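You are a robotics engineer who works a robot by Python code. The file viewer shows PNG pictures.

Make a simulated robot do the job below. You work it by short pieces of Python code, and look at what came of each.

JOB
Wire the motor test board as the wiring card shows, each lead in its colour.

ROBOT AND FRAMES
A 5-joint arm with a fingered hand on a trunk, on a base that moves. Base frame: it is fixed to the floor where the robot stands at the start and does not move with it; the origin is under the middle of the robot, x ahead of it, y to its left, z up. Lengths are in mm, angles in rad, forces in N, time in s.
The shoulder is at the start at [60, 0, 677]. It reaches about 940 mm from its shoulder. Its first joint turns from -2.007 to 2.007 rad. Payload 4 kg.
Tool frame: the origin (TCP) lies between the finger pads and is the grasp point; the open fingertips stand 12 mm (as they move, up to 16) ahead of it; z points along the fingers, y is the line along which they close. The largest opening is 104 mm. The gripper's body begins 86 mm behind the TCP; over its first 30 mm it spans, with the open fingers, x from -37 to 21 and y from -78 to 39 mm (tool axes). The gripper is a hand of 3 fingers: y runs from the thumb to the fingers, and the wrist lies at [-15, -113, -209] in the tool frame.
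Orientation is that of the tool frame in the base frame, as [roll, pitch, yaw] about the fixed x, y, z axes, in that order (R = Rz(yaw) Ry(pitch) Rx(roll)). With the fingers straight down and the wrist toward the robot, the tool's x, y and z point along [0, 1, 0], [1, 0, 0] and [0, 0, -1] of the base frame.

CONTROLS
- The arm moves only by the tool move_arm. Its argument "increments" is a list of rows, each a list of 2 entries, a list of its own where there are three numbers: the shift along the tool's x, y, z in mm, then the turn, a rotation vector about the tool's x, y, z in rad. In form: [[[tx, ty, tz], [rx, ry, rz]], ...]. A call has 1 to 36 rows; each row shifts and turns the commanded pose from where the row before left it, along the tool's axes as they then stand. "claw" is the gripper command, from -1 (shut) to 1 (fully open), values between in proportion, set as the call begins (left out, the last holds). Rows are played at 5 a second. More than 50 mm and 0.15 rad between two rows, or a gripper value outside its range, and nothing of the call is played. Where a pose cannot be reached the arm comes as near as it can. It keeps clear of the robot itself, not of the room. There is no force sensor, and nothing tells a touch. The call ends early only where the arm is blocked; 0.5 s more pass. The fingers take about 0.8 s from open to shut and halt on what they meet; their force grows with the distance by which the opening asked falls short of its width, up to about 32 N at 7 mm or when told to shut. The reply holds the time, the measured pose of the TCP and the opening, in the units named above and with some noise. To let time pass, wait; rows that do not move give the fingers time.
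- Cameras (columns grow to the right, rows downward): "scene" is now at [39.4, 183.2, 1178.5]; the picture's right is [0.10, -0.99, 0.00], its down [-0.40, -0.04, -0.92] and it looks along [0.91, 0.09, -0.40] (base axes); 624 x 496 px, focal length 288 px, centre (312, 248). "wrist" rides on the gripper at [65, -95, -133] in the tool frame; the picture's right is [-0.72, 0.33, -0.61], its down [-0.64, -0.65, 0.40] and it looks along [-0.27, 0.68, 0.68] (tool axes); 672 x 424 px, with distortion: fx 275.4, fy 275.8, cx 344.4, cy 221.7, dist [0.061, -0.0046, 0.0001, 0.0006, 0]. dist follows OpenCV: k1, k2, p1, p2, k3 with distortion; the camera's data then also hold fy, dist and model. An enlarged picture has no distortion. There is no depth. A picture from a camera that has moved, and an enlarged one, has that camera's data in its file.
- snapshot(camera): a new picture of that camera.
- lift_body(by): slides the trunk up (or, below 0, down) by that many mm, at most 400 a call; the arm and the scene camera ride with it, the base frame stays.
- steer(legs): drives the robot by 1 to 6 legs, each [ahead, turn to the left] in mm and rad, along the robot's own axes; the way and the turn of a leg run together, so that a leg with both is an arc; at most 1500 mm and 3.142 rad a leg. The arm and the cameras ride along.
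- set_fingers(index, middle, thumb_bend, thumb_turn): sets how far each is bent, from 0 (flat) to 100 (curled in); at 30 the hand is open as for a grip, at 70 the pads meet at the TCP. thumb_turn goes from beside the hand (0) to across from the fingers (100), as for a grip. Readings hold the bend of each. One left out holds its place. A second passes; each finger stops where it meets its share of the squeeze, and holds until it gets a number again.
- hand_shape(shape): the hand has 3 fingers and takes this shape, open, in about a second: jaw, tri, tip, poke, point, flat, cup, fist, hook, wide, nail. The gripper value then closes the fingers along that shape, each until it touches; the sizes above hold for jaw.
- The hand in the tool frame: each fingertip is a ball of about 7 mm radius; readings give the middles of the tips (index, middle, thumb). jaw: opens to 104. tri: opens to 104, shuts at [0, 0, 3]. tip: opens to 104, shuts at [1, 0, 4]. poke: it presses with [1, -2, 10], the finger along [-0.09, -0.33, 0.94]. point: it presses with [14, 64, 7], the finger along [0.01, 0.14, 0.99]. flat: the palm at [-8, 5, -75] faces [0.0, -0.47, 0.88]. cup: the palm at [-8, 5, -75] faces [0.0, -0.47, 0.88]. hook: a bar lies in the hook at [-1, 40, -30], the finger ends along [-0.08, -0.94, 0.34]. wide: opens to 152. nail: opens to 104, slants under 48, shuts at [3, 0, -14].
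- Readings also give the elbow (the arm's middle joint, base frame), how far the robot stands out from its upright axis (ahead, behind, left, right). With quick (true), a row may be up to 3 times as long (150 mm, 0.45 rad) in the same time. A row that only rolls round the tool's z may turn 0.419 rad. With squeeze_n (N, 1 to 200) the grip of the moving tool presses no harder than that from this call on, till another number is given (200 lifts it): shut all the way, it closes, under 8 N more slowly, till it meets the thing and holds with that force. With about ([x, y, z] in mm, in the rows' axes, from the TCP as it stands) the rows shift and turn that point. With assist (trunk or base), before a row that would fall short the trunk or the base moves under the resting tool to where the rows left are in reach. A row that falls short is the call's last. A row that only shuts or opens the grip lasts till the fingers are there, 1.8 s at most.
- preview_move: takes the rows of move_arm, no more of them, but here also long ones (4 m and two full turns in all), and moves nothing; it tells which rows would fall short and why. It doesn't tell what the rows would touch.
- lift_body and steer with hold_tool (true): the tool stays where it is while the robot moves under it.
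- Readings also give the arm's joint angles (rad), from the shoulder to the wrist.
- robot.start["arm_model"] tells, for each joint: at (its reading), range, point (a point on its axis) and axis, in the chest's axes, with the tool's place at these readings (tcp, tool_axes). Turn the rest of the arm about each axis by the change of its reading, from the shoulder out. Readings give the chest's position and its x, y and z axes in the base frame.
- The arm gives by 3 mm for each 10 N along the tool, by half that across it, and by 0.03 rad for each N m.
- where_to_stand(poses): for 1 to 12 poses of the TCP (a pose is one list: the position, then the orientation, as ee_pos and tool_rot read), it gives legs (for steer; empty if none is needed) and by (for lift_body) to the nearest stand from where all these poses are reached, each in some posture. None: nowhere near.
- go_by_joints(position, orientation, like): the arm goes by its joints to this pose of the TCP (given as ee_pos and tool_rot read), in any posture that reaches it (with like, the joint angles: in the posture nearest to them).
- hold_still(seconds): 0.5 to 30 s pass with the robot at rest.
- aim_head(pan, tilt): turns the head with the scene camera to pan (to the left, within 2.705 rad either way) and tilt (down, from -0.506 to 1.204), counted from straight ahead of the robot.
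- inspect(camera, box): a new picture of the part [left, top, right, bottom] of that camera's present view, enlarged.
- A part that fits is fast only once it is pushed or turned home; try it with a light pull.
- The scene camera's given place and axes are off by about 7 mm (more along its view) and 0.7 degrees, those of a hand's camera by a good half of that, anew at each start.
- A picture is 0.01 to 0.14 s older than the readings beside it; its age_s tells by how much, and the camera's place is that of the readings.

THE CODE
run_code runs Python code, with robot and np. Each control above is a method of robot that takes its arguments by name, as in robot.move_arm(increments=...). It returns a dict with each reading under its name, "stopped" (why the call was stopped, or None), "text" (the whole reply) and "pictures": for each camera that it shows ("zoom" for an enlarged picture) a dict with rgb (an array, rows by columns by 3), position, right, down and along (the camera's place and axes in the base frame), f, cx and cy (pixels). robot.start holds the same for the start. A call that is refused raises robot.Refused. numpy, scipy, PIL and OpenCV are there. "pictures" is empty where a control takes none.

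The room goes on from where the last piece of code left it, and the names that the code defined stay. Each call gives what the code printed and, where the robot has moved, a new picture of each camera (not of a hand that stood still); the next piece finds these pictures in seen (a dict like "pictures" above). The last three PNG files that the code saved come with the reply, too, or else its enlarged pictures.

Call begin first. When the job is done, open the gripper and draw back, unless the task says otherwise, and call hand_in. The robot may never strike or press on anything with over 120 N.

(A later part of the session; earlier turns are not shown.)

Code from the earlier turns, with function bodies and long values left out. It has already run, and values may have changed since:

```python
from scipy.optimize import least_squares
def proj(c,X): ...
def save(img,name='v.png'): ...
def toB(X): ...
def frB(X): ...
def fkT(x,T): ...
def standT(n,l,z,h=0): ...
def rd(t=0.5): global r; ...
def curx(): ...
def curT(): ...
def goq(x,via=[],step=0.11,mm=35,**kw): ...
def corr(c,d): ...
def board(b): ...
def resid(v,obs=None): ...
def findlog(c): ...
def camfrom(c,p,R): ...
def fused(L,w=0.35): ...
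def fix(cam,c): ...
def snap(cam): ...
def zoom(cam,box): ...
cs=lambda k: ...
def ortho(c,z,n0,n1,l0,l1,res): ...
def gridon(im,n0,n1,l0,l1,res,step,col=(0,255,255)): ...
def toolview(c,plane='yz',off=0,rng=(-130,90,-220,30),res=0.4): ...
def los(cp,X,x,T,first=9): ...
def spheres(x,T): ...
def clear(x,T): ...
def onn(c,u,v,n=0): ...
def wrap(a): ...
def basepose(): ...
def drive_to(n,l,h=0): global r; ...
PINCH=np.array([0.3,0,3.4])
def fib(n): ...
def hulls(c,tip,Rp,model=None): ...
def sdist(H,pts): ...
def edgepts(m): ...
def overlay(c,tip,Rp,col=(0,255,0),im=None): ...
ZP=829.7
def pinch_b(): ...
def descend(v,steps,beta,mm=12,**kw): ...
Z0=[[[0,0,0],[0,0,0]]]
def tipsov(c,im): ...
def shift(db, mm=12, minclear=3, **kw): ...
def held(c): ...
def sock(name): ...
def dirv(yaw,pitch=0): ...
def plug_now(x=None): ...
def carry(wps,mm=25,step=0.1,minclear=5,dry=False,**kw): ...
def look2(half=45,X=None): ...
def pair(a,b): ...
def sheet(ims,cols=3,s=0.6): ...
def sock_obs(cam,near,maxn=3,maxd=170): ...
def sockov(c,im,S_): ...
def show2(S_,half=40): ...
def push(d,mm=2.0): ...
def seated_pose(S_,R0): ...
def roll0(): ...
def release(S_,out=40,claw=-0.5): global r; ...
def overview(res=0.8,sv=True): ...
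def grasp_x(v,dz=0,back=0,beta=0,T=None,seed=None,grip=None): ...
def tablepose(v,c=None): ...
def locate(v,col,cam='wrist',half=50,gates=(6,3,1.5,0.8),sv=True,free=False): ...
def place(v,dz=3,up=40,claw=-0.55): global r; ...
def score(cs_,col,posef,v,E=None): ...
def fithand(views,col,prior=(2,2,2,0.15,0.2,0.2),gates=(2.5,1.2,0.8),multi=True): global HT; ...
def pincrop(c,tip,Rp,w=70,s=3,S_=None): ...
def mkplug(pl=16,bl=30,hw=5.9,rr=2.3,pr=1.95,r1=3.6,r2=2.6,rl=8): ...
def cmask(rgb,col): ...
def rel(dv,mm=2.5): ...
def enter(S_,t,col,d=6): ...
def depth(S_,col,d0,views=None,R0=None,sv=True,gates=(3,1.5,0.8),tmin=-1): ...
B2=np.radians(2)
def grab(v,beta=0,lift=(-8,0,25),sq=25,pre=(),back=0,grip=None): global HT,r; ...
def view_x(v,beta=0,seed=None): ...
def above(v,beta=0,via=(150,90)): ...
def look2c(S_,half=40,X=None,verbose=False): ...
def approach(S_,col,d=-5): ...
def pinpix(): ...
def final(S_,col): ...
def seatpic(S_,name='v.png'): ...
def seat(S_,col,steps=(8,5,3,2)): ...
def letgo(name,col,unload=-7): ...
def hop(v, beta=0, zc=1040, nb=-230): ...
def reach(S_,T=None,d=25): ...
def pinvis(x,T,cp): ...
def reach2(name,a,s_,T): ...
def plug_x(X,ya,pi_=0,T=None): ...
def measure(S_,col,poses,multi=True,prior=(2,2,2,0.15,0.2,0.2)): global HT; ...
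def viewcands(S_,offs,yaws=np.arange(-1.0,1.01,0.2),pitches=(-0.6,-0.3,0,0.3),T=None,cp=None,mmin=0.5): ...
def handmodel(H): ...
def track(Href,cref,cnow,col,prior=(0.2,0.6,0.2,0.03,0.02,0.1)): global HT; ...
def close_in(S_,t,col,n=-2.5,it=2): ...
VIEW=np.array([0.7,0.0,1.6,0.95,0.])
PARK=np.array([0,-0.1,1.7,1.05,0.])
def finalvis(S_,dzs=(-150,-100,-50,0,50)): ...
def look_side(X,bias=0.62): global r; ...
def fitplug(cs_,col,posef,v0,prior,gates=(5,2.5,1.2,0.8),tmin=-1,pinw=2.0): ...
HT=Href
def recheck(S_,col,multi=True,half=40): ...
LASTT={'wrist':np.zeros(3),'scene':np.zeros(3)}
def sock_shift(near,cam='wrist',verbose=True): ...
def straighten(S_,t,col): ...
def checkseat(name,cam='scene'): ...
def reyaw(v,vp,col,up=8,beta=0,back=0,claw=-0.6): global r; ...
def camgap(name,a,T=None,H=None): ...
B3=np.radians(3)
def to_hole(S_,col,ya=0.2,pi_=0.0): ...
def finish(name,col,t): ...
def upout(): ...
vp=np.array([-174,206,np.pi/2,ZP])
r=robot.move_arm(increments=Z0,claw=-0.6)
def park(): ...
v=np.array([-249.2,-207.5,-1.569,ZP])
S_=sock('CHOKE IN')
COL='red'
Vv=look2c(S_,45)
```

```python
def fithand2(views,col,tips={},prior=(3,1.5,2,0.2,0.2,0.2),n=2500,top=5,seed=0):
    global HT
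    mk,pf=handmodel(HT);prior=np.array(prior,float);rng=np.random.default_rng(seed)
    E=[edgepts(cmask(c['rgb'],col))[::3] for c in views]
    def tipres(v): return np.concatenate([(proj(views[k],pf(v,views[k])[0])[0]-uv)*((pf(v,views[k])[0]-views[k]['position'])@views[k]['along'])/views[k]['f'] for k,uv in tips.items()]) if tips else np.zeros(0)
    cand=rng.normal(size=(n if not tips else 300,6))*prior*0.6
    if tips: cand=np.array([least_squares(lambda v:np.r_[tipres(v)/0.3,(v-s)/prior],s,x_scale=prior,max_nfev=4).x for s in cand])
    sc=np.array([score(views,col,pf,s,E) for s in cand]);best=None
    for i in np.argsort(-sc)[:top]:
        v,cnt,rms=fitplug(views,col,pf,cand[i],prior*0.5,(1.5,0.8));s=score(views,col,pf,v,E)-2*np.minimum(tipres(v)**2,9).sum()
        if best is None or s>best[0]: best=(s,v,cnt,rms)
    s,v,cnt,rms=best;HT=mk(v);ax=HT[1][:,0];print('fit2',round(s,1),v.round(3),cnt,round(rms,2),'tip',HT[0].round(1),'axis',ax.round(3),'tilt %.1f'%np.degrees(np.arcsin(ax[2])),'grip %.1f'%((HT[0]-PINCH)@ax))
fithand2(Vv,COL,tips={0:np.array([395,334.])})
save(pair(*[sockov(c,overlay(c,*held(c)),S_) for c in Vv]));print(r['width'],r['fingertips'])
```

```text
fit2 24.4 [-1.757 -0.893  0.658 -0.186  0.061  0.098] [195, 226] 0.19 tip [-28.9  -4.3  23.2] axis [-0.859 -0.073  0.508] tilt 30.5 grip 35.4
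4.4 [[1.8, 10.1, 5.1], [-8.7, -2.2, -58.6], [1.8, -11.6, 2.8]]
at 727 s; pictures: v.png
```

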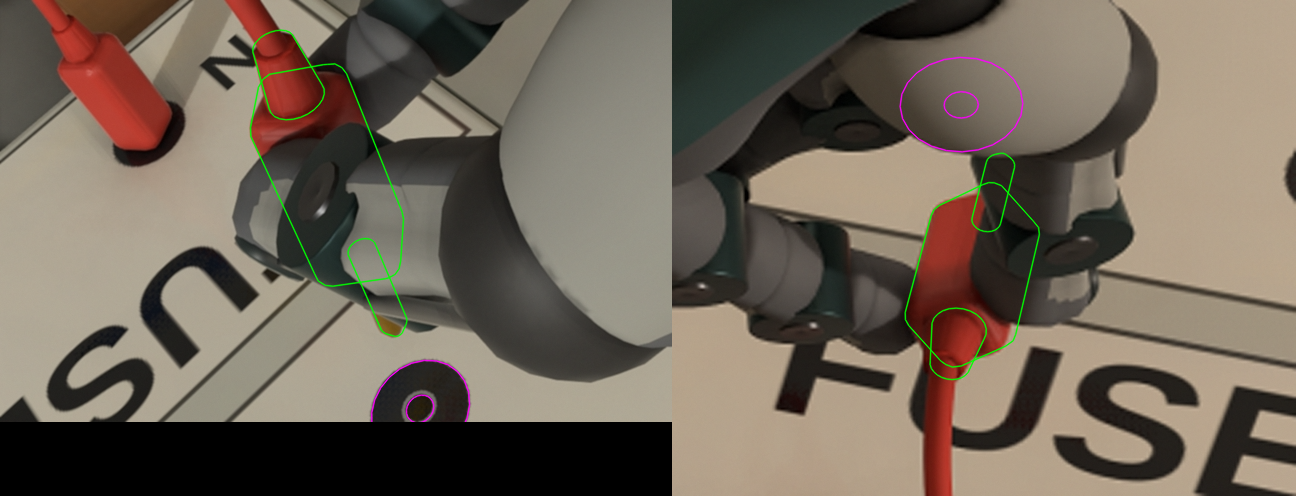

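```python
def recheck(S_,col,multi=True,half=40):
    Vv=look2c(S_,half)
    if multi: fithand2(Vv,col,prior=(1.5,1,1,0.12,0.05,0.12),n=700,top=3)
    else: fithand(Vv,col,prior=(1,0.8,0.8,0.1,0.05,0.1),multi=False)
    t=Vv[0]['tw'];print('tip-sock',(plug_now()[0]-S_-t).round(1),np.round(plug_now()[1:],3))
    save(np.hstack([pincrop(c,*held(c),w=190,s=1,S_=S_) for c in Vv]));return t,Vv
def to_hole(S_,col,ya=0.2,pi_=0.0):
    t=LASTT['wrist'].copy()
    carry([(S_+t+[-18,0,2],ya,pi_),(S_+t+[-7,0,0],ya,pi_)],mm=7,minclear=2)
    t,Vv=recheck(S_,col)
    for k in range(3):
        off=plug_now()[0]-S_-t
        if k and np.hypot(*off[1:])<1.0: break
        rel(np.array([-2.2,0,0])-off,mm=1.5);t,Vv=recheck(S_,col,multi=(k==0))
    return t,Vv
t,Vv=to_hole(S_,COL,0.17)
```

```text
tw [ 0.5 -1.   0.5] ts [ 0.3  0.6 -0.2]
fit2 27.7 [ 0.564  0.637 -0.351  0.056  0.004 -0.003] [207, 292] 0.22 tip [-29.1  -4.   24. ] axis [-0.857 -0.077  0.51 ] tilt 30.7 grip 36.0
tip-sock [-8.3 -0.1 -1. ] [ 0.16 -0.  ]
  tw [ 1.3 -1.1  1. ] ts [ 0.3  0.5 -0.2]
fit2 27.0 [ 1.604  0.604 -0.058  0.164  0.028  0.067] [175, 288] 0.21 tip [-29.7  -1.2  26.3] axis [-0.839 -0.015  0.544] tilt 32.9 grip 37.6
tip-sock [-1.5  0.8 -3. ] [ 0.18  -0.067]
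  tw [ 1.2 -1.4  0.7] ts [ 0.3  0.5 -0.2]
fit [ 0.105 -0.097 -0.031  0.026 -0.001 -0.002] [172, 288] 0.21 tip [-29.8  -1.4  26.3] axis [-0.84  -0.016  0.543] tilt 32.9 cam front -156.4
tip-sock [-0.3 -0.  -0.4] [ 0.178 -0.067]
at 732 s; pictures: scene, wrist, v.png
```

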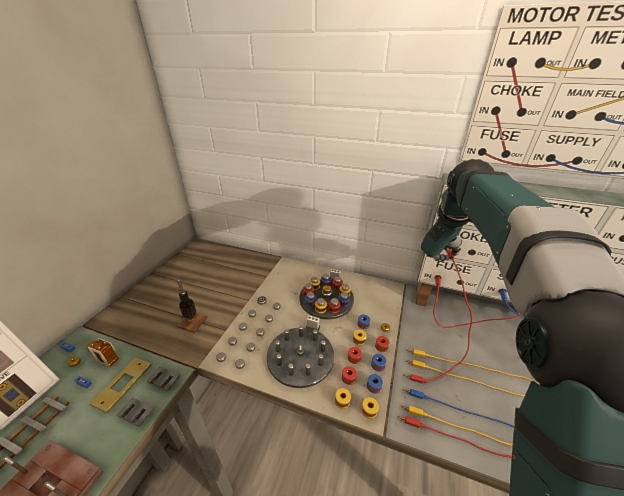

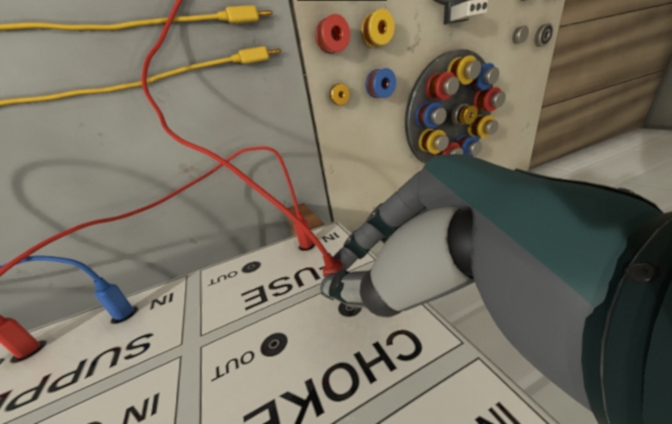

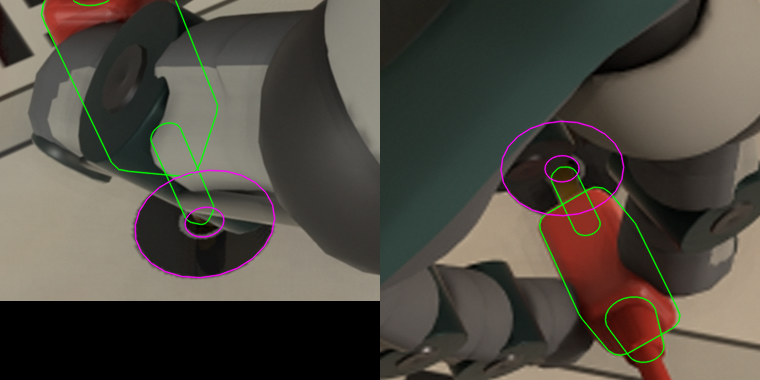

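```python
finish('CHOKE IN',COL,t)
```

```text
entered [5.1 1.  1.3] [0.006 0.001] 2.9
depth [ 8.18 -0.14 -0.75 -0.12 -0.04 -0.04] [194, 229] 0.24
push 8 -> [10.8  0.4  0.7] 0.005 -0.002 3.0 [1.3, 9.3, 4.5] [2.3, -9.9, 2.6]
push 5 -> [16.5  0.1  1.1] 0.005 -0.0 3.0 [1.3, 9.3, 4.5] [2.3, -9.9, 2.6]
push 3 -> [17.1 -0.1  0.5] 0.005 -0.002 3.0 [1.3, 9.3, 4.5] [2.3, -9.9, 2.6]
push 2.3 -> [19.1 -0.1  1.8] 0.004 -0.004 3.0 [1.3, 9.3, 4.5] [2.3, -9.9, 2.6]
depth [18.76  0.32 -0.47 -0.04 -0.03 -0.02] [163, 121] 0.21
push -7 -> [15.9 -0.5  1.4] 0.004 0.002 2.6 [1.3, 9.3, 4.5] [1.3, -9.4, 2.3]
  tw [ 0.4 -1.2  0.3] ts [ 0.3  0.5 -0.2]
depth [15.69  0.48  0.35  0.08  0.01 -0.  ] [241, 122] 0.19
at 747 s; pictures: scene, wrist, v.png, a.png
```

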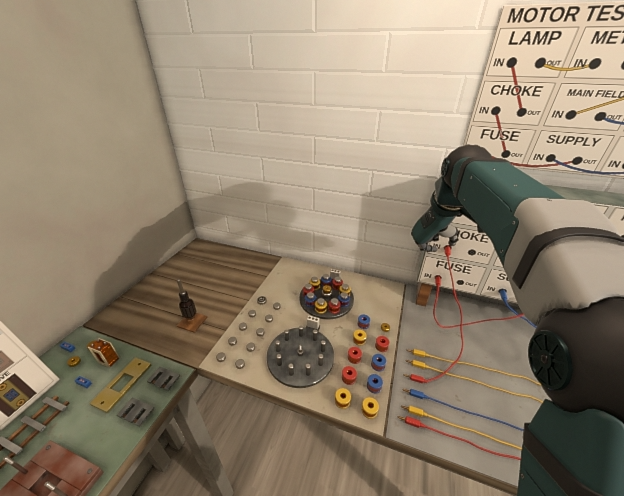

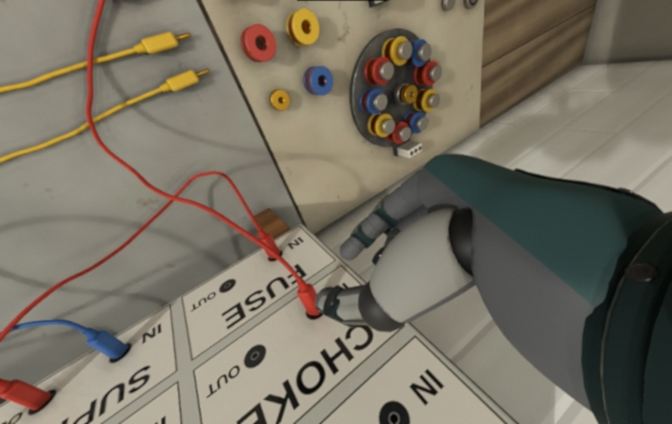

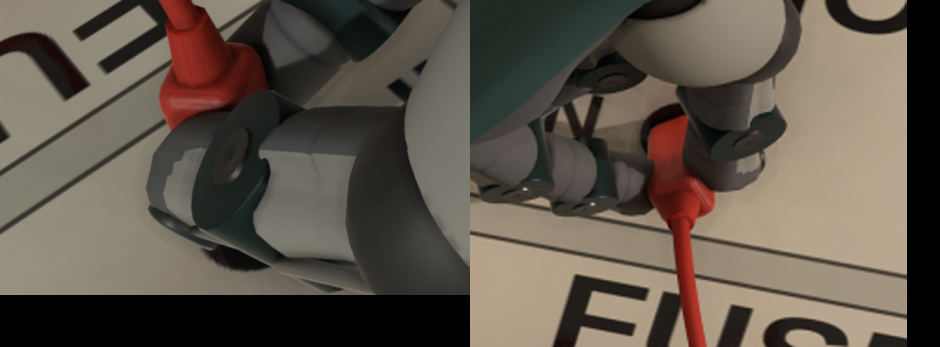

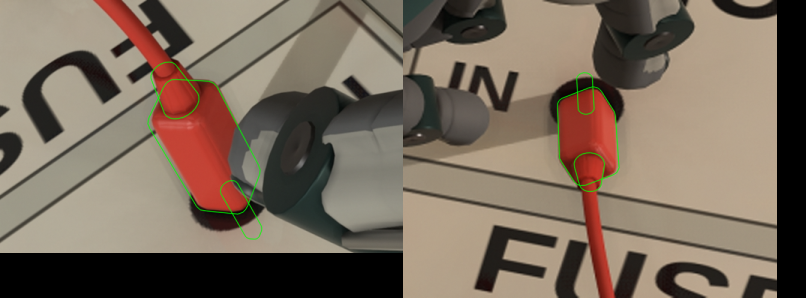

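```python
upout();goq(VIEW,minclear=30);ov=overview()
v,c=locate(np.array([-250,205,1.45,ZP]),'red','scene',sv=False,gates=(10,6,3,1.5,0.8))
def stands(v,ls=(-150,-110,-70,-30,30,90,150,220),z=977):
    print([(l_,)+tuple(np.round(grasp_x(v,T=standT(-728,l_,z))[1:],1).tolist()) for l_ in ls])
stands(v)
```

```text
plug scene [-251.353  208.364    1.592  829.7  ] [545] 0.17
[(-150, 0.0, 31.8, 1.0), (-110, 0.0, 27.6, 1.0), (-70, 0.0, 23.5, 1.0), (-30, 0.0, 19.6, 1.0), (30, 0.0, 13.8, 1.0), (90, 0.0, 8.1, 1.0), (150, 0.0, 2.5, 1.0), (220, 0.0, -4.0, 1.0)]
at 756 s; pictures: scene, wrist, v.png
```

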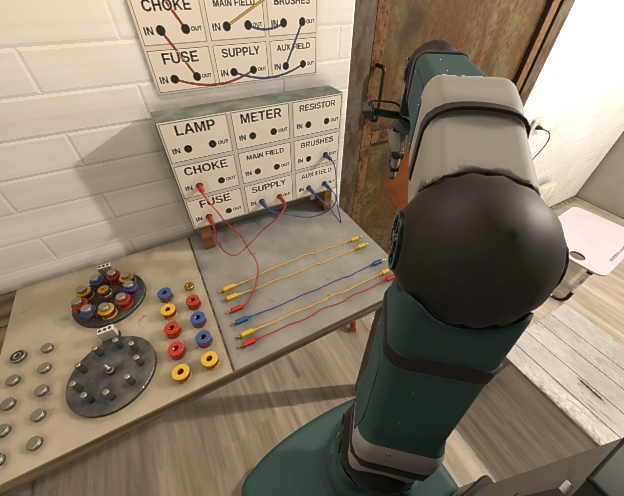

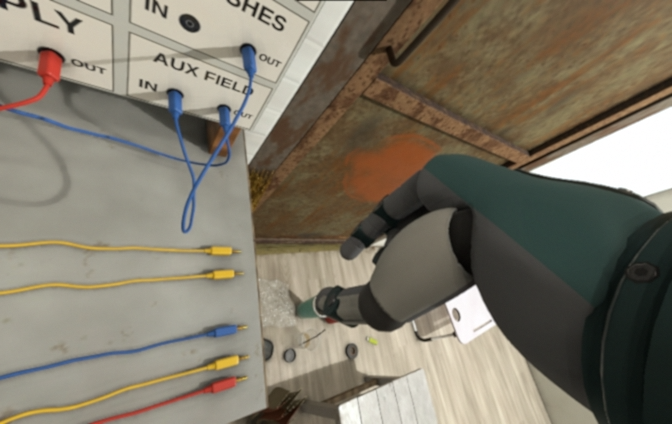

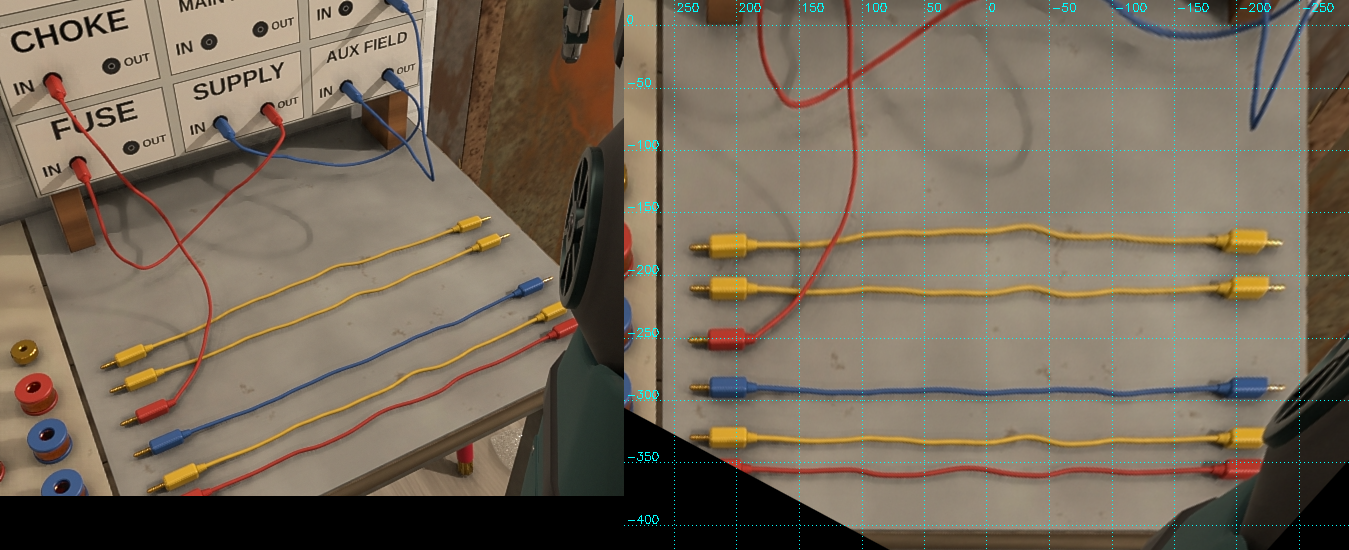

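```python
goq(PARK,minclear=25);drive_to(-728,-155,0);look_side(frB([-150,150,900]),0.2)
r=robot.move_arm(increments=Z0,claw=-0.56)
hop(v,B2,nb=-340);v,c=locate(v,'red',free=True)
```

```text
base [-730.233 -151.13    -0.015] z 976.4
grasp [-0.65  0.37  2.22 -0.31  0.8 ] e 0.0 tilt 33.2 side 1 (13.8, 'table', 8)
plug wrist [-250.278  208.507    1.597  829.639   -0.112   -0.006] [486] 0.16
at 779 s; pictures: scene, wrist, v.png
```

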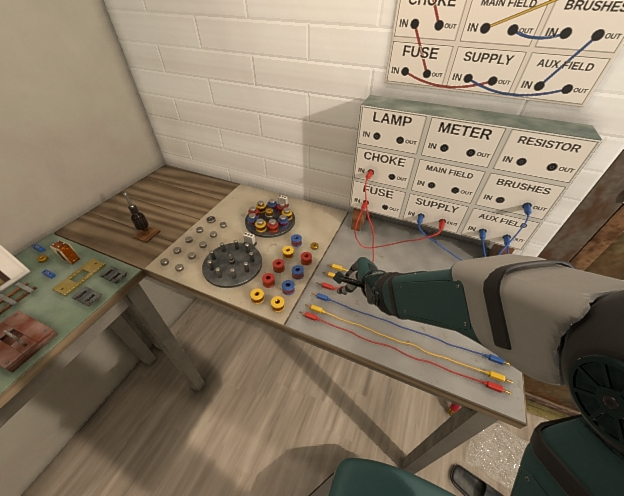

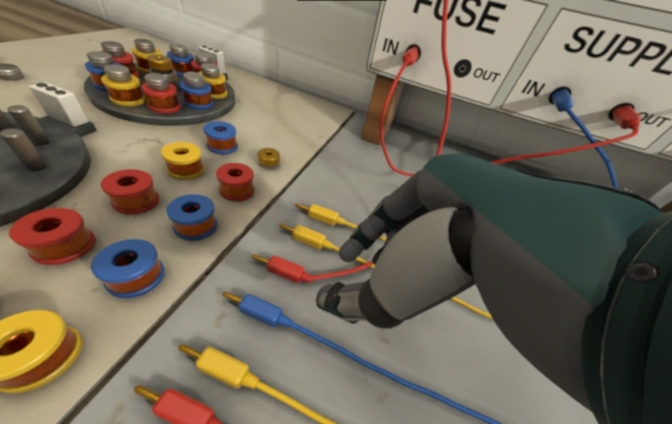

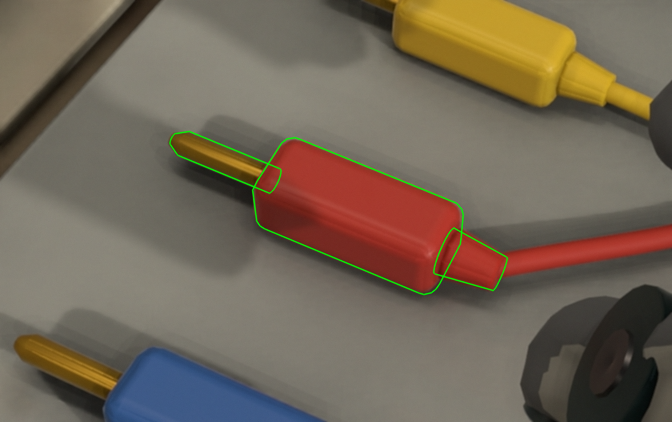

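```python
v=v[:4];v[0]=-250.7;grab(v,B2,lift=(-10,0,45),grip=39)
S_=sock('FUSE OUT');COL='red'
carry([([-250,170,950],1.2),([-150,110,985],0.7),(S_+[-55,0,25],0.6)]);look_side(frB(S_+[-30,0,0]),0.3)
LASTT['wrist']=np.array([-0.8,-0.5,-0.8])
Vv=look2c(S_,45);fithand2(Vv,COL,n=1200,top=3);print(camgap('FUSE OUT',0,H=HT),reach(S_));finalvis(S_,(-100,0))
save(pair(*[sockov(c,overlay(c,*held(c)),S_) for c in Vv]))
```

```text
pinch [-250.7  200.7  837. ] err [-0.2  0.2 -0.1] ee err [-1.2 -0.3 -0.4]
pinch [-251.1  200.4  834.1] err [-0.6 -0.2  1. ] ee err [-0.3  0.1  1. ]
shut 6.5 [1.6, 11.0, 3.9] [1.0, -11.2, 3.2] [-250.9  200.3  833.3]
lifted 7.0 axis [0.843 0.001 0.537]
  tw [ 0.2 -0.8 -0. ] ts [ 0.3  0.7 -0.1]
fit2 45.7 [-0.188 -0.43   0.412 -0.173  0.015 -0.026] [420, 239] 0.19 tip [31.2  0.5 27.6] axis [0.836 0.028 0.548] tilt 33.3 grip 39.1
(np.float64(26.4), array([ -26.,   57., 1113.])) (array([-0.4 ,  0.6 ,  1.36,  0.67,  2.36]), np.float64(0.0), (13.4, 'board', 0))
 dz -100 -9.3 [0.5  0.38 0.77] (array([-0.4 ,  0.54,  1.16,  0.92,  2.36]), np.float64(0.0), (13.4, 'board', 0))
 dz 0 -9.7 [0.43 0.45 0.78] (array([-0.4 ,  0.6 ,  1.36,  0.67,  2.36]), np.float64(0.0), (13.4, 'board', 0))
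at 793 s; pictures: scene, wrist, v.png
```

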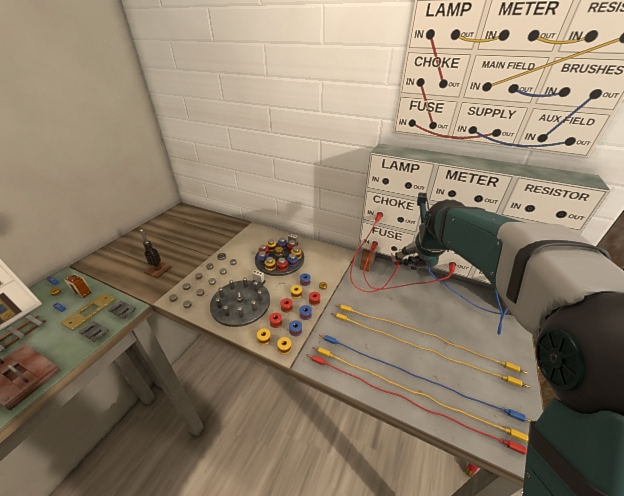

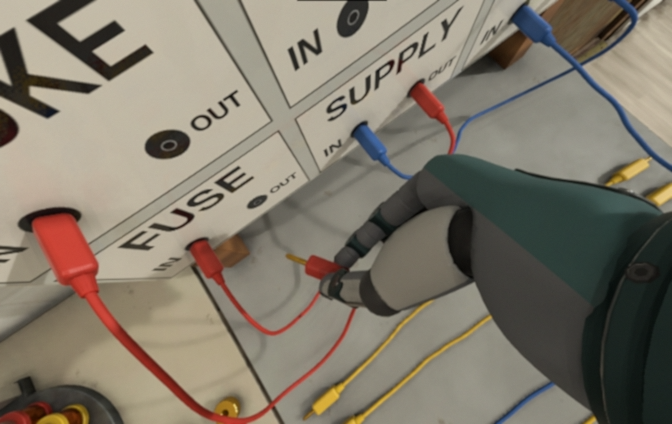

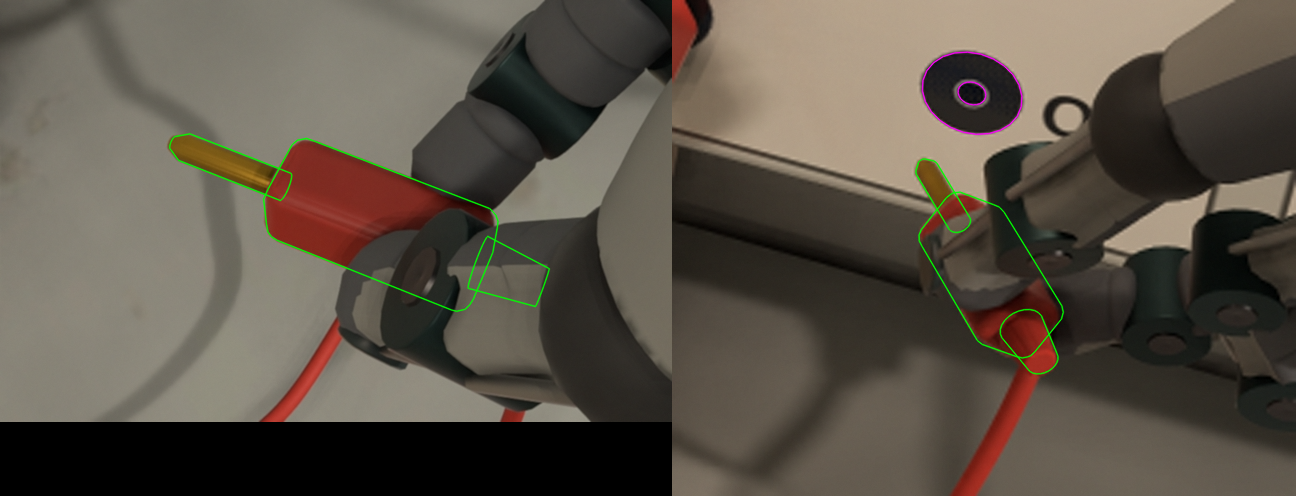

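```python
def recheck(S_,col,multi=True,half=40,pitch=0.05):
    Vv=look2c(S_,half)
    if multi: fithand2(Vv,col,prior=(1.5,1,pitch*20,0.12,pitch,0.12),n=700,top=3)
    else: fithand(Vv,col,prior=(1,0.8,pitch*16,0.1,pitch,0.1),multi=False)
    t=Vv[0]['tw'];print('tip-sock',(plug_now()[0]-S_-t).round(1),np.round(plug_now()[1:],3))
    save(np.hstack([pincrop(c,*held(c),w=190,s=1,S_=S_) for c in Vv]));return t,Vv
def to_hole(S_,col,ya=0.2,pi_=0.0,pitch=0.05):
    t=LASTT['wrist'].copy()
    carry([(S_+t+[-18,0,2],ya,pi_),(S_+t+[-7,0,0],ya,pi_)],mm=7,minclear=2)
    t,Vv=recheck(S_,col,pitch=pitch)
    for k in range(3):
        off=plug_now()[0]-S_-t
        if k and np.hypot(*off[1:])<1.0: break
        rel(np.array([-2.2,0,0])-off,mm=1.5);t,Vv=recheck(S_,col,multi=(k==0),pitch=pitch)
    return t,Vv
t,Vv=to_hole(S_,COL,0.0,0.0,pitch=0.003)
```

```text
tw [ 0.3 -0.5 -0.3] ts [ 0.2  0.6 -0.1]
fit2 39.0 [-0.082 -0.154  0.029  0.015  0.001 -0.015] [476, 105] 0.18 tip [31.1  1.2 27.4] axis [0.836 0.043 0.547] tilt 33.2 grip 39.0
tip-sock [-8.  -0.7 -0.1] [-0.009 -0.013]
  tw [-0.2  0.2 -0.7] ts [ 0.1  0.6 -0.1]
fit2 37.1 [-0.157  0.023 -0.005 -0.01  -0.    -0.001] [464, 106] 0.17 tip [31.   1.2 27.3] axis [0.836 0.044 0.547] tilt 33.2 grip 38.8
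tip-sock [-1.8  0.2 -0.2] [-0.01  -0.013]
at 797 s; pictures: scene, wrist, v.png
```

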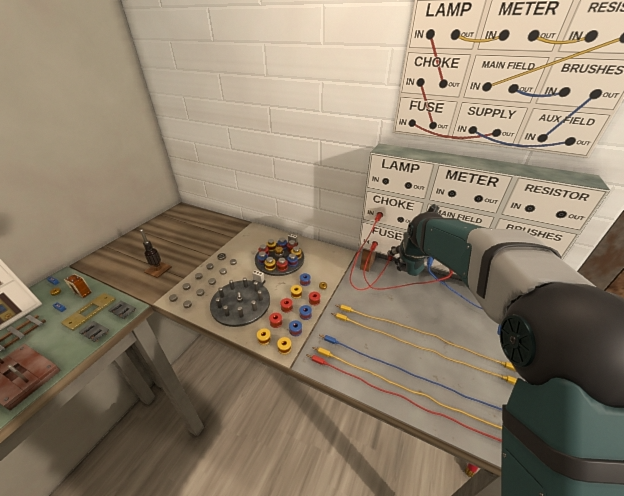

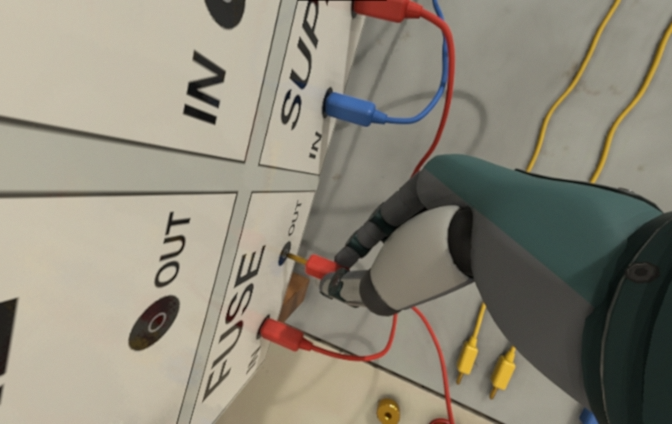

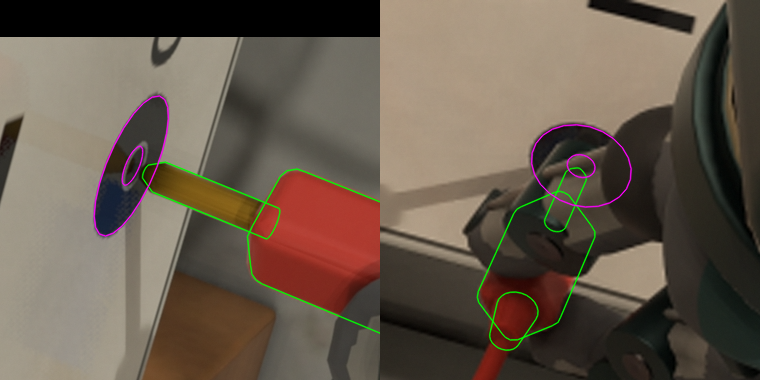

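```python
if finish('FUSE OUT',COL,t):
    upout();goq(VIEW,minclear=30);ov=overview()
```

```text
entered [ 5.6 -0.9 -0.1] [-0.002 -0.004] 6.0
depth [ 5.29 -0.79 -0.53 -0.03  0.   -0.02] [459, 57] 0.27
push 8 -> [11.9 -2.6 -1. ] -0.002 -0.004 6.2 [0.7, 9.0, 2.7] [0.3, -11.6, 2.3]
push 5 -> [16.  -1.9 -0.1] -0.002 -0.004 6.2 [1.6, 8.9, 4.0] [0.6, -10.8, 3.2]
push 3 -> [17.9 -1.7  0.3] -0.001 -0.004 5.9 [0.6, 10.5, 4.2] [0.4, -10.9, 3.3]
push 2.3 -> [17.2 -1.8  0.7] -0.002 -0.004 5.9 [1.0, 8.9, 3.7] [0.4, -10.9, 3.3]
depth [16.69 -0.57 -0.18 -0.01  0.    0.  ] [159, 74] 0.28
push -7 -> [16.6 -0.6 -0.2] -0.001 -0.003 5.9 [1.0, 8.9, 3.7] [2.2, -10.6, 2.5]
  tw [ 0.7 -0.3  0.1] ts [ 0.1  0.5 -0.1]
depth [16.29 -0.24  0.25  0.05  0.01  0.01] [289, 137] 0.16
at 820 s; pictures: scene, wrist, a.png, v.png
```

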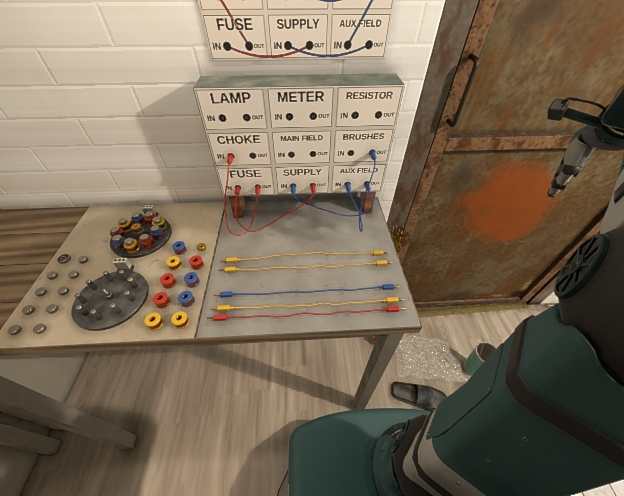

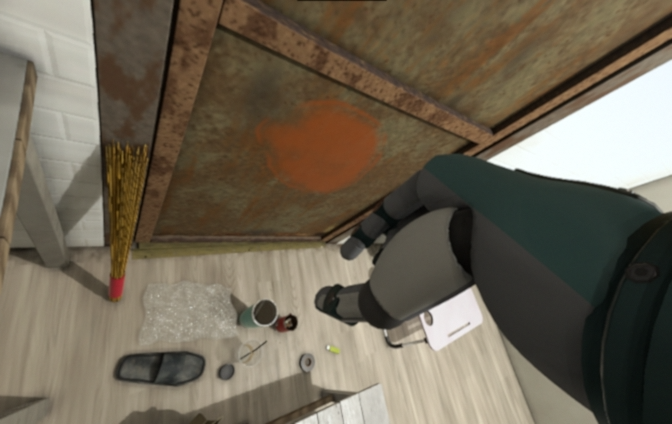

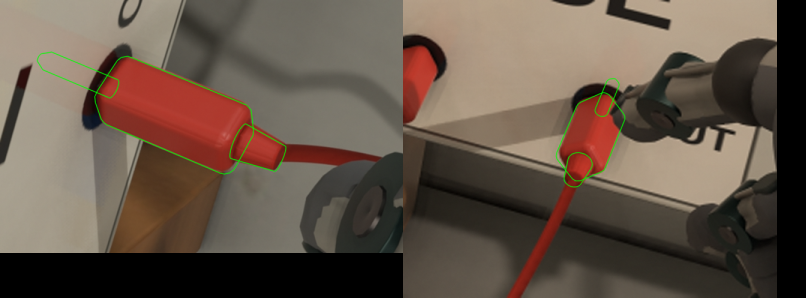

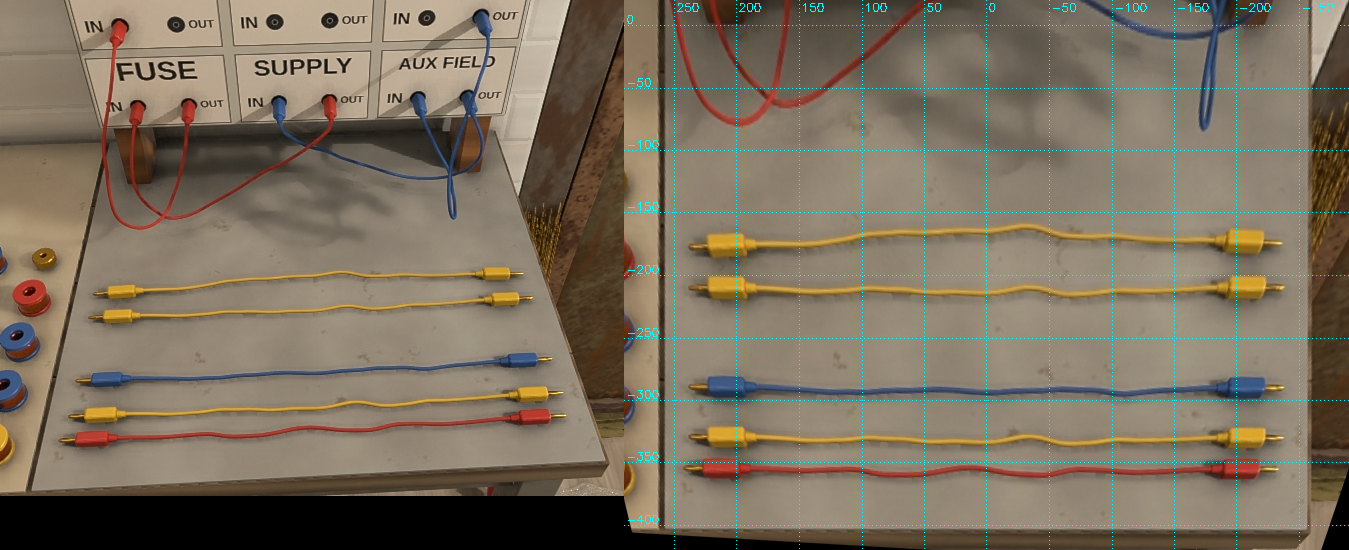

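```python
def pickL(v0,col,beta=0,nb=-340,grip=39,back=0,claw=-0.56,lift=(-5,0,45)):
    global r
    v,c=locate(np.array(v0,float),col,'scene',sv=False,gates=(8,4,2,0.8))
    r=robot.move_arm(increments=Z0,claw=claw)
    hop(v,beta,nb=nb);v1,c=locate(v,col,sv=False);assert np.hypot(*(v1-v)[:2])<4 and abs(v1[2]-v[2])<0.06
    v=v*0.35+v1*0.65;grab(v,beta,lift=lift,grip=grip,back=back);return v
COL='blue';S_=sock('MAIN OUT')
v=pickL([-290,207,np.pi/2,ZP],COL)
carry([([-290,190,1000],1.3),([-200,40,1100],0.9),(S_+[-50,10,30],0.7)]);look_side(frB(S_+[-30,0,0]),0.45)
LASTT['wrist']=np.array([-0.3,-0.5,-0.5])
Vv=look2c(S_,45);fithand2(Vv,COL,n=1200,top=3);print(camgap('MAIN OUT',0,H=HT),reach(S_))
save(pair(*[sockov(c,overlay(c,*held(c)),S_) for c in Vv]))
```

```text
plug scene [-289.274  207.458    1.569  829.7  ] [423] 0.19
grasp [-0.69  0.31  2.33 -0.39  0.9 ] e 0.0 tilt 37.0 side 1 (14.1, 'table', 8)
plug wrist [-289.148  206.562    1.569  829.7  ] [524] 0.15
pinch [-290.1  198.6  837.4] err [-0.9 -0.3  0.3] ee err [-1.2  0.2  0.8]
pinch [-289.6  199.3  834.2] err [-0.4  0.4  1.1] ee err [-1.4  0.4  0.6]
shut 6.2 [1.3, 9.0, 4.9] [2.0, -10.4, 2.5] [-290.   199.3  832.8]
lifted 6.4 axis [ 0.799 -0.001  0.601]
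  tw [ 0.3 -0.6  0.2] ts [-0.   0.5 -0.2]
fit2 50.7 [ 0.805  0.019  0.476  0.094 -0.038  0.004] [388, 371] 0.21 tip [31.1 -1.1 28. ] axis [ 0.821 -0.003  0.57 ] tilt 34.8 grip 39.3
(np.float64(28.5), array([ -28.,  -84., 1220.])) (array([-0.16,  0.42,  1.33,  0.91,  2.13]), np.float64(0.0), (14.3, 'board', 0))
at 844 s; pictures: scene, wrist, v.png
```

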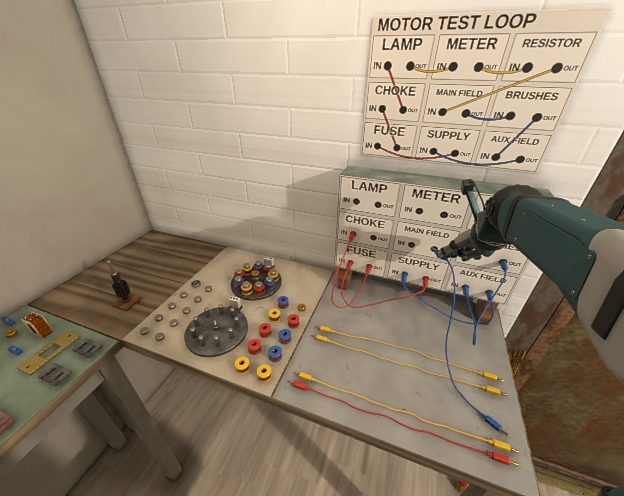

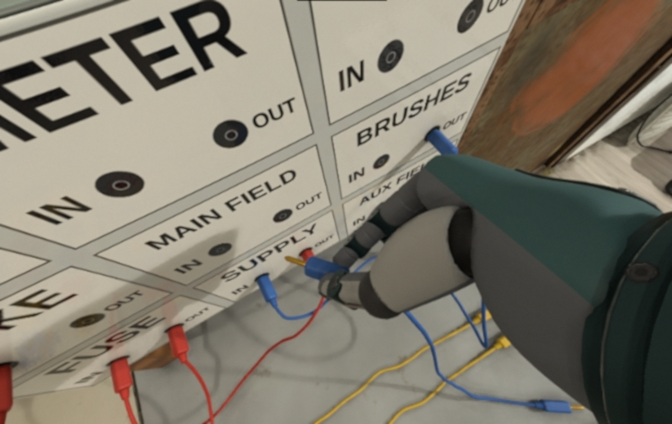

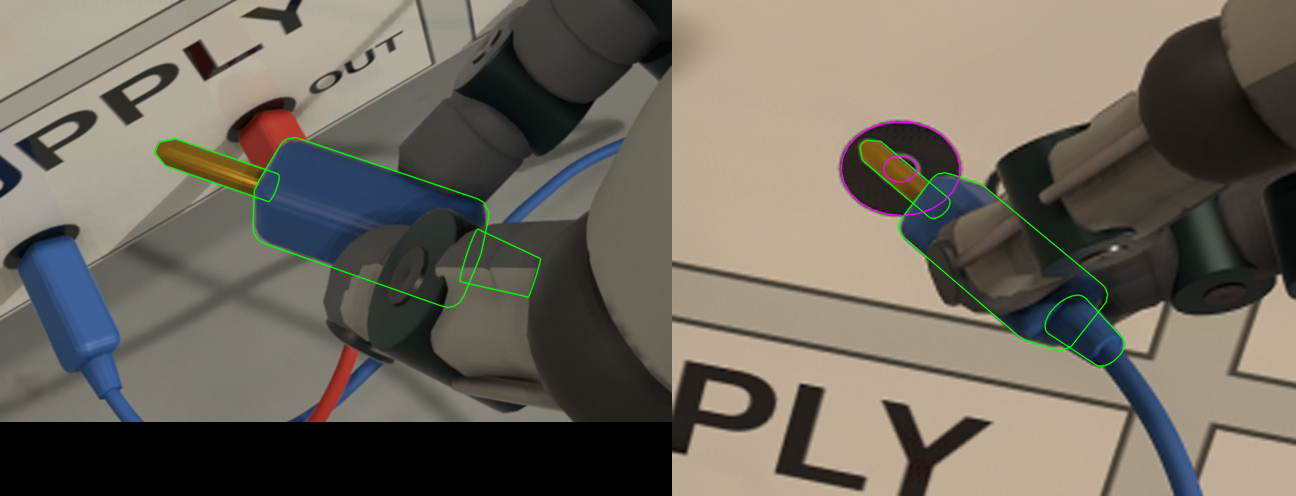

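```python
t,Vv=to_hole(S_,COL,0.0,0.0,pitch=0.006)
```

```text
tw [-0.  -0.7 -0.2] ts [ 0.   0.5 -0.2]
fit2 35.6 [-0.239 -0.096  0.047 -0.002 -0.     0.009] [484, 113] 0.21 tip [30.9 -1.4 27.8] axis [ 0.822 -0.013  0.57 ] tilt 34.7 grip 39.1
tip-sock [-7.3 -0.3  0.8] [0.005 0.009]
  tw [ 0.  -0.7 -0.5] ts [ 0.   0.5 -0.2]
fit2 33.1 [ 0.134  0.38   0.104  0.077  0.002 -0.006] [446, 122] 0.22 tip [31.  -1.5 27.9] axis [ 0.82  -0.007  0.572] tilt 34.9 grip 39.2
tip-sock [-2.4  0.7 -0.5] [0.002 0.003]
at 848 s; pictures: scene, wrist, v.png
```

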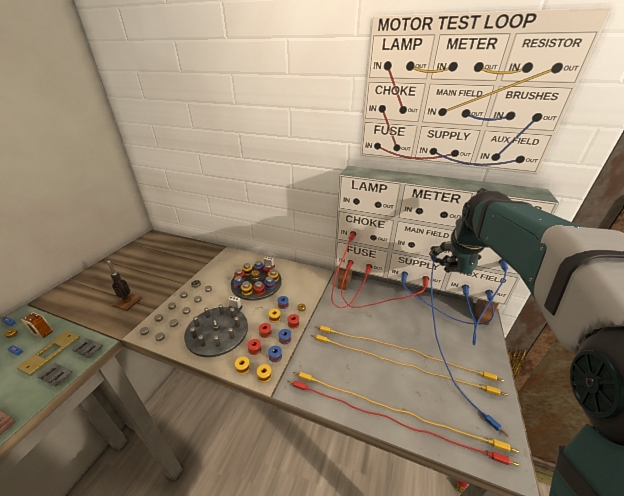

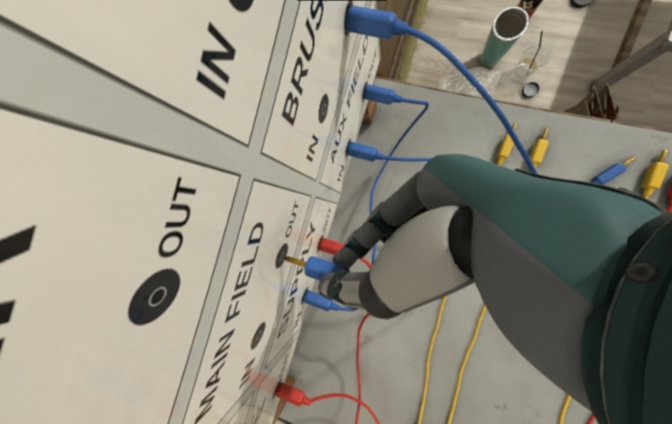

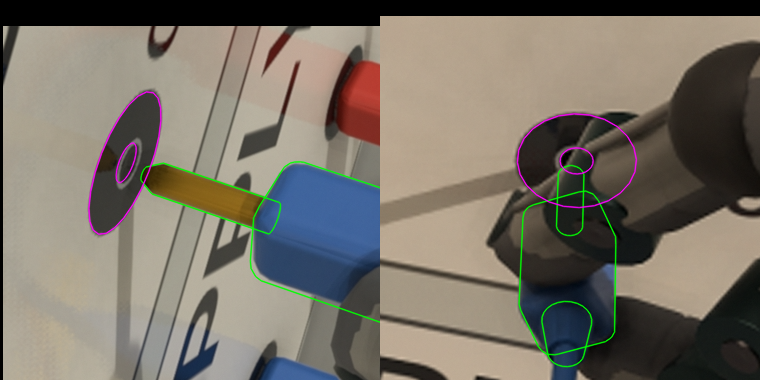

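```python
if finish('MAIN OUT',COL,t):
    upout();goq(VIEW,minclear=30);ov=overview()
```

```text
entered [ 5.  -0.3  1. ] [0.002 0.003] 6.3
depth [ 3.15 -0.88 -0.65 -0.08  0.   -0.  ] [454, 79] 0.3
push 8 -> [10.1 -1.6  1.1] 0.002 0.0 5.7 [1.2, 9.1, 3.6] [1.0, -11.1, 3.0]
push 5 -> [14.8 -1.   1.9] 0.001 0.001 5.7 [1.2, 9.1, 3.6] [1.0, -11.1, 3.0]
push 3 -> [17.  -1.6  1.7] 0.001 0.001 5.7 [1.2, 9.1, 3.6] [0.7, -11.2, 3.4]
push 2.3 -> [18.1 -2.2  1.1] 0.002 -0.001 5.6 [1.2, 9.1, 3.6] [-0.9, -11.4, 2.2]
depth [19.46 -0.38 -0.53  0.04 -0.03 -0.  ] [229, 93] 0.32
push -7 -> [16.3  0.4  0.9] 0.003 0.002 5.6 [1.2, 9.1, 3.6] [2.3, -11.0, 3.1]
  tw [-0.4 -0.4 -0.5] ts [ 0.   0.5 -0.2]
depth [15.86 -0.17  0.29 -0.14  0.01  0.  ] [286, 120] 0.17
at 871 s; pictures: scene, wrist, a.png, v.png
```

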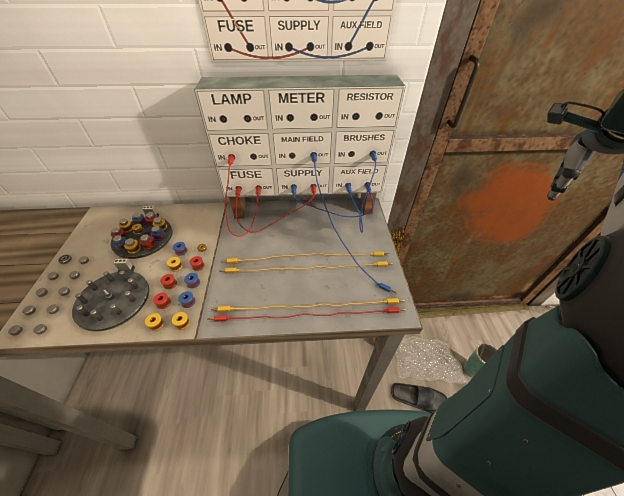

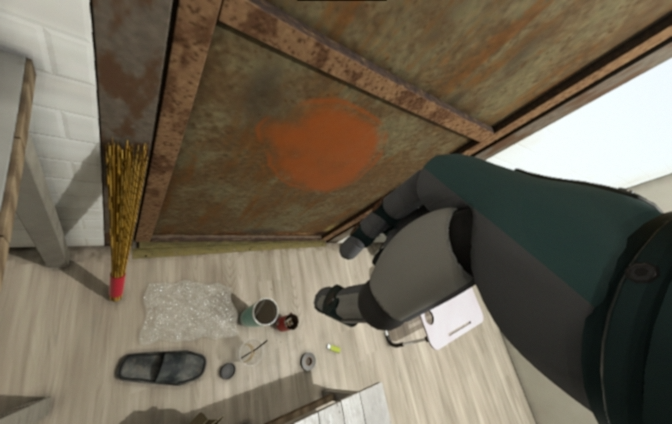

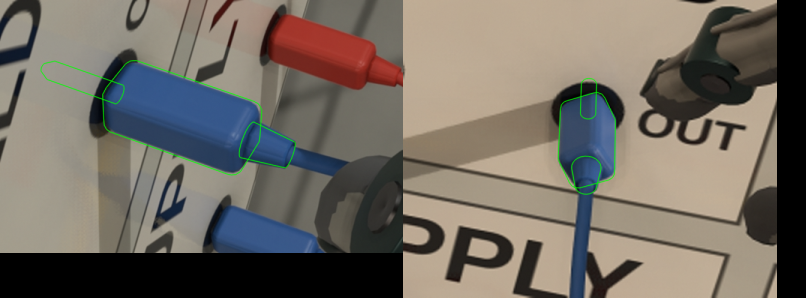

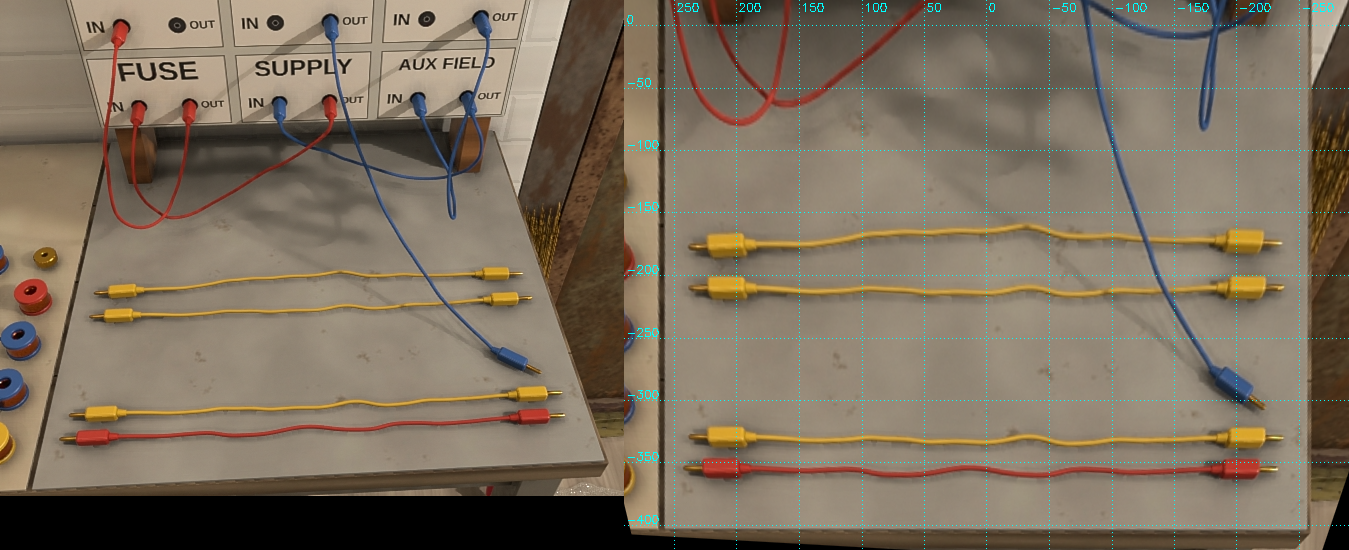

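```python
v,c=locate(np.array([-287,-198,-2.25,ZP]),'blue','scene',sv=False,gates=(8,4,2,0.8),free=True);cS=c
goq(PARK,minclear=25);drive_to(-728,90,0);look_side(frB([-250,-150,850]),0.5)
r=robot.move_arm(increments=Z0,claw=-0.5)
v=v[:4];hop(v,0,nb=-340);_,c=locate(v,'blue',free=True,sv=False)
def locate3(v,col,views,gates=(6,3,1.5,0.8)):
    v0=np.r_[v[:4],0,0] if len(v)<6 else v
    v1,cnt,rms=fitplug(views,col,tablepose,v0,[3,3,0.1,4,0.3,0.2],gates);print('plug3',v1.round(3),cnt,round(rms,2))
    save(sheet([overlay(c,*tablepose(v1)) for c in views],3,0.7));return v1
v6=locate3(v,'blue',[c,cS])
```

```text
plug scene [-288.086 -197.536   -2.208  829.671    0.135   -0.001] [530] 0.14
base [-728.1     90.396   -0.001] z 976.9
grasp [ 0.66  0.23  2.24  0.03 -0.03] e 0.0 tilt 1.1 side -1 (17.1, 'table', 1)
plug wrist [-288.675 -199.162   -2.193  829.632    0.035    0.024] [481] 0.17
plug3 [-287.966 -197.817   -2.246  829.664    0.035   -0.047] [483, 525] 0.24
at 892 s; pictures: scene, wrist, v.png
```

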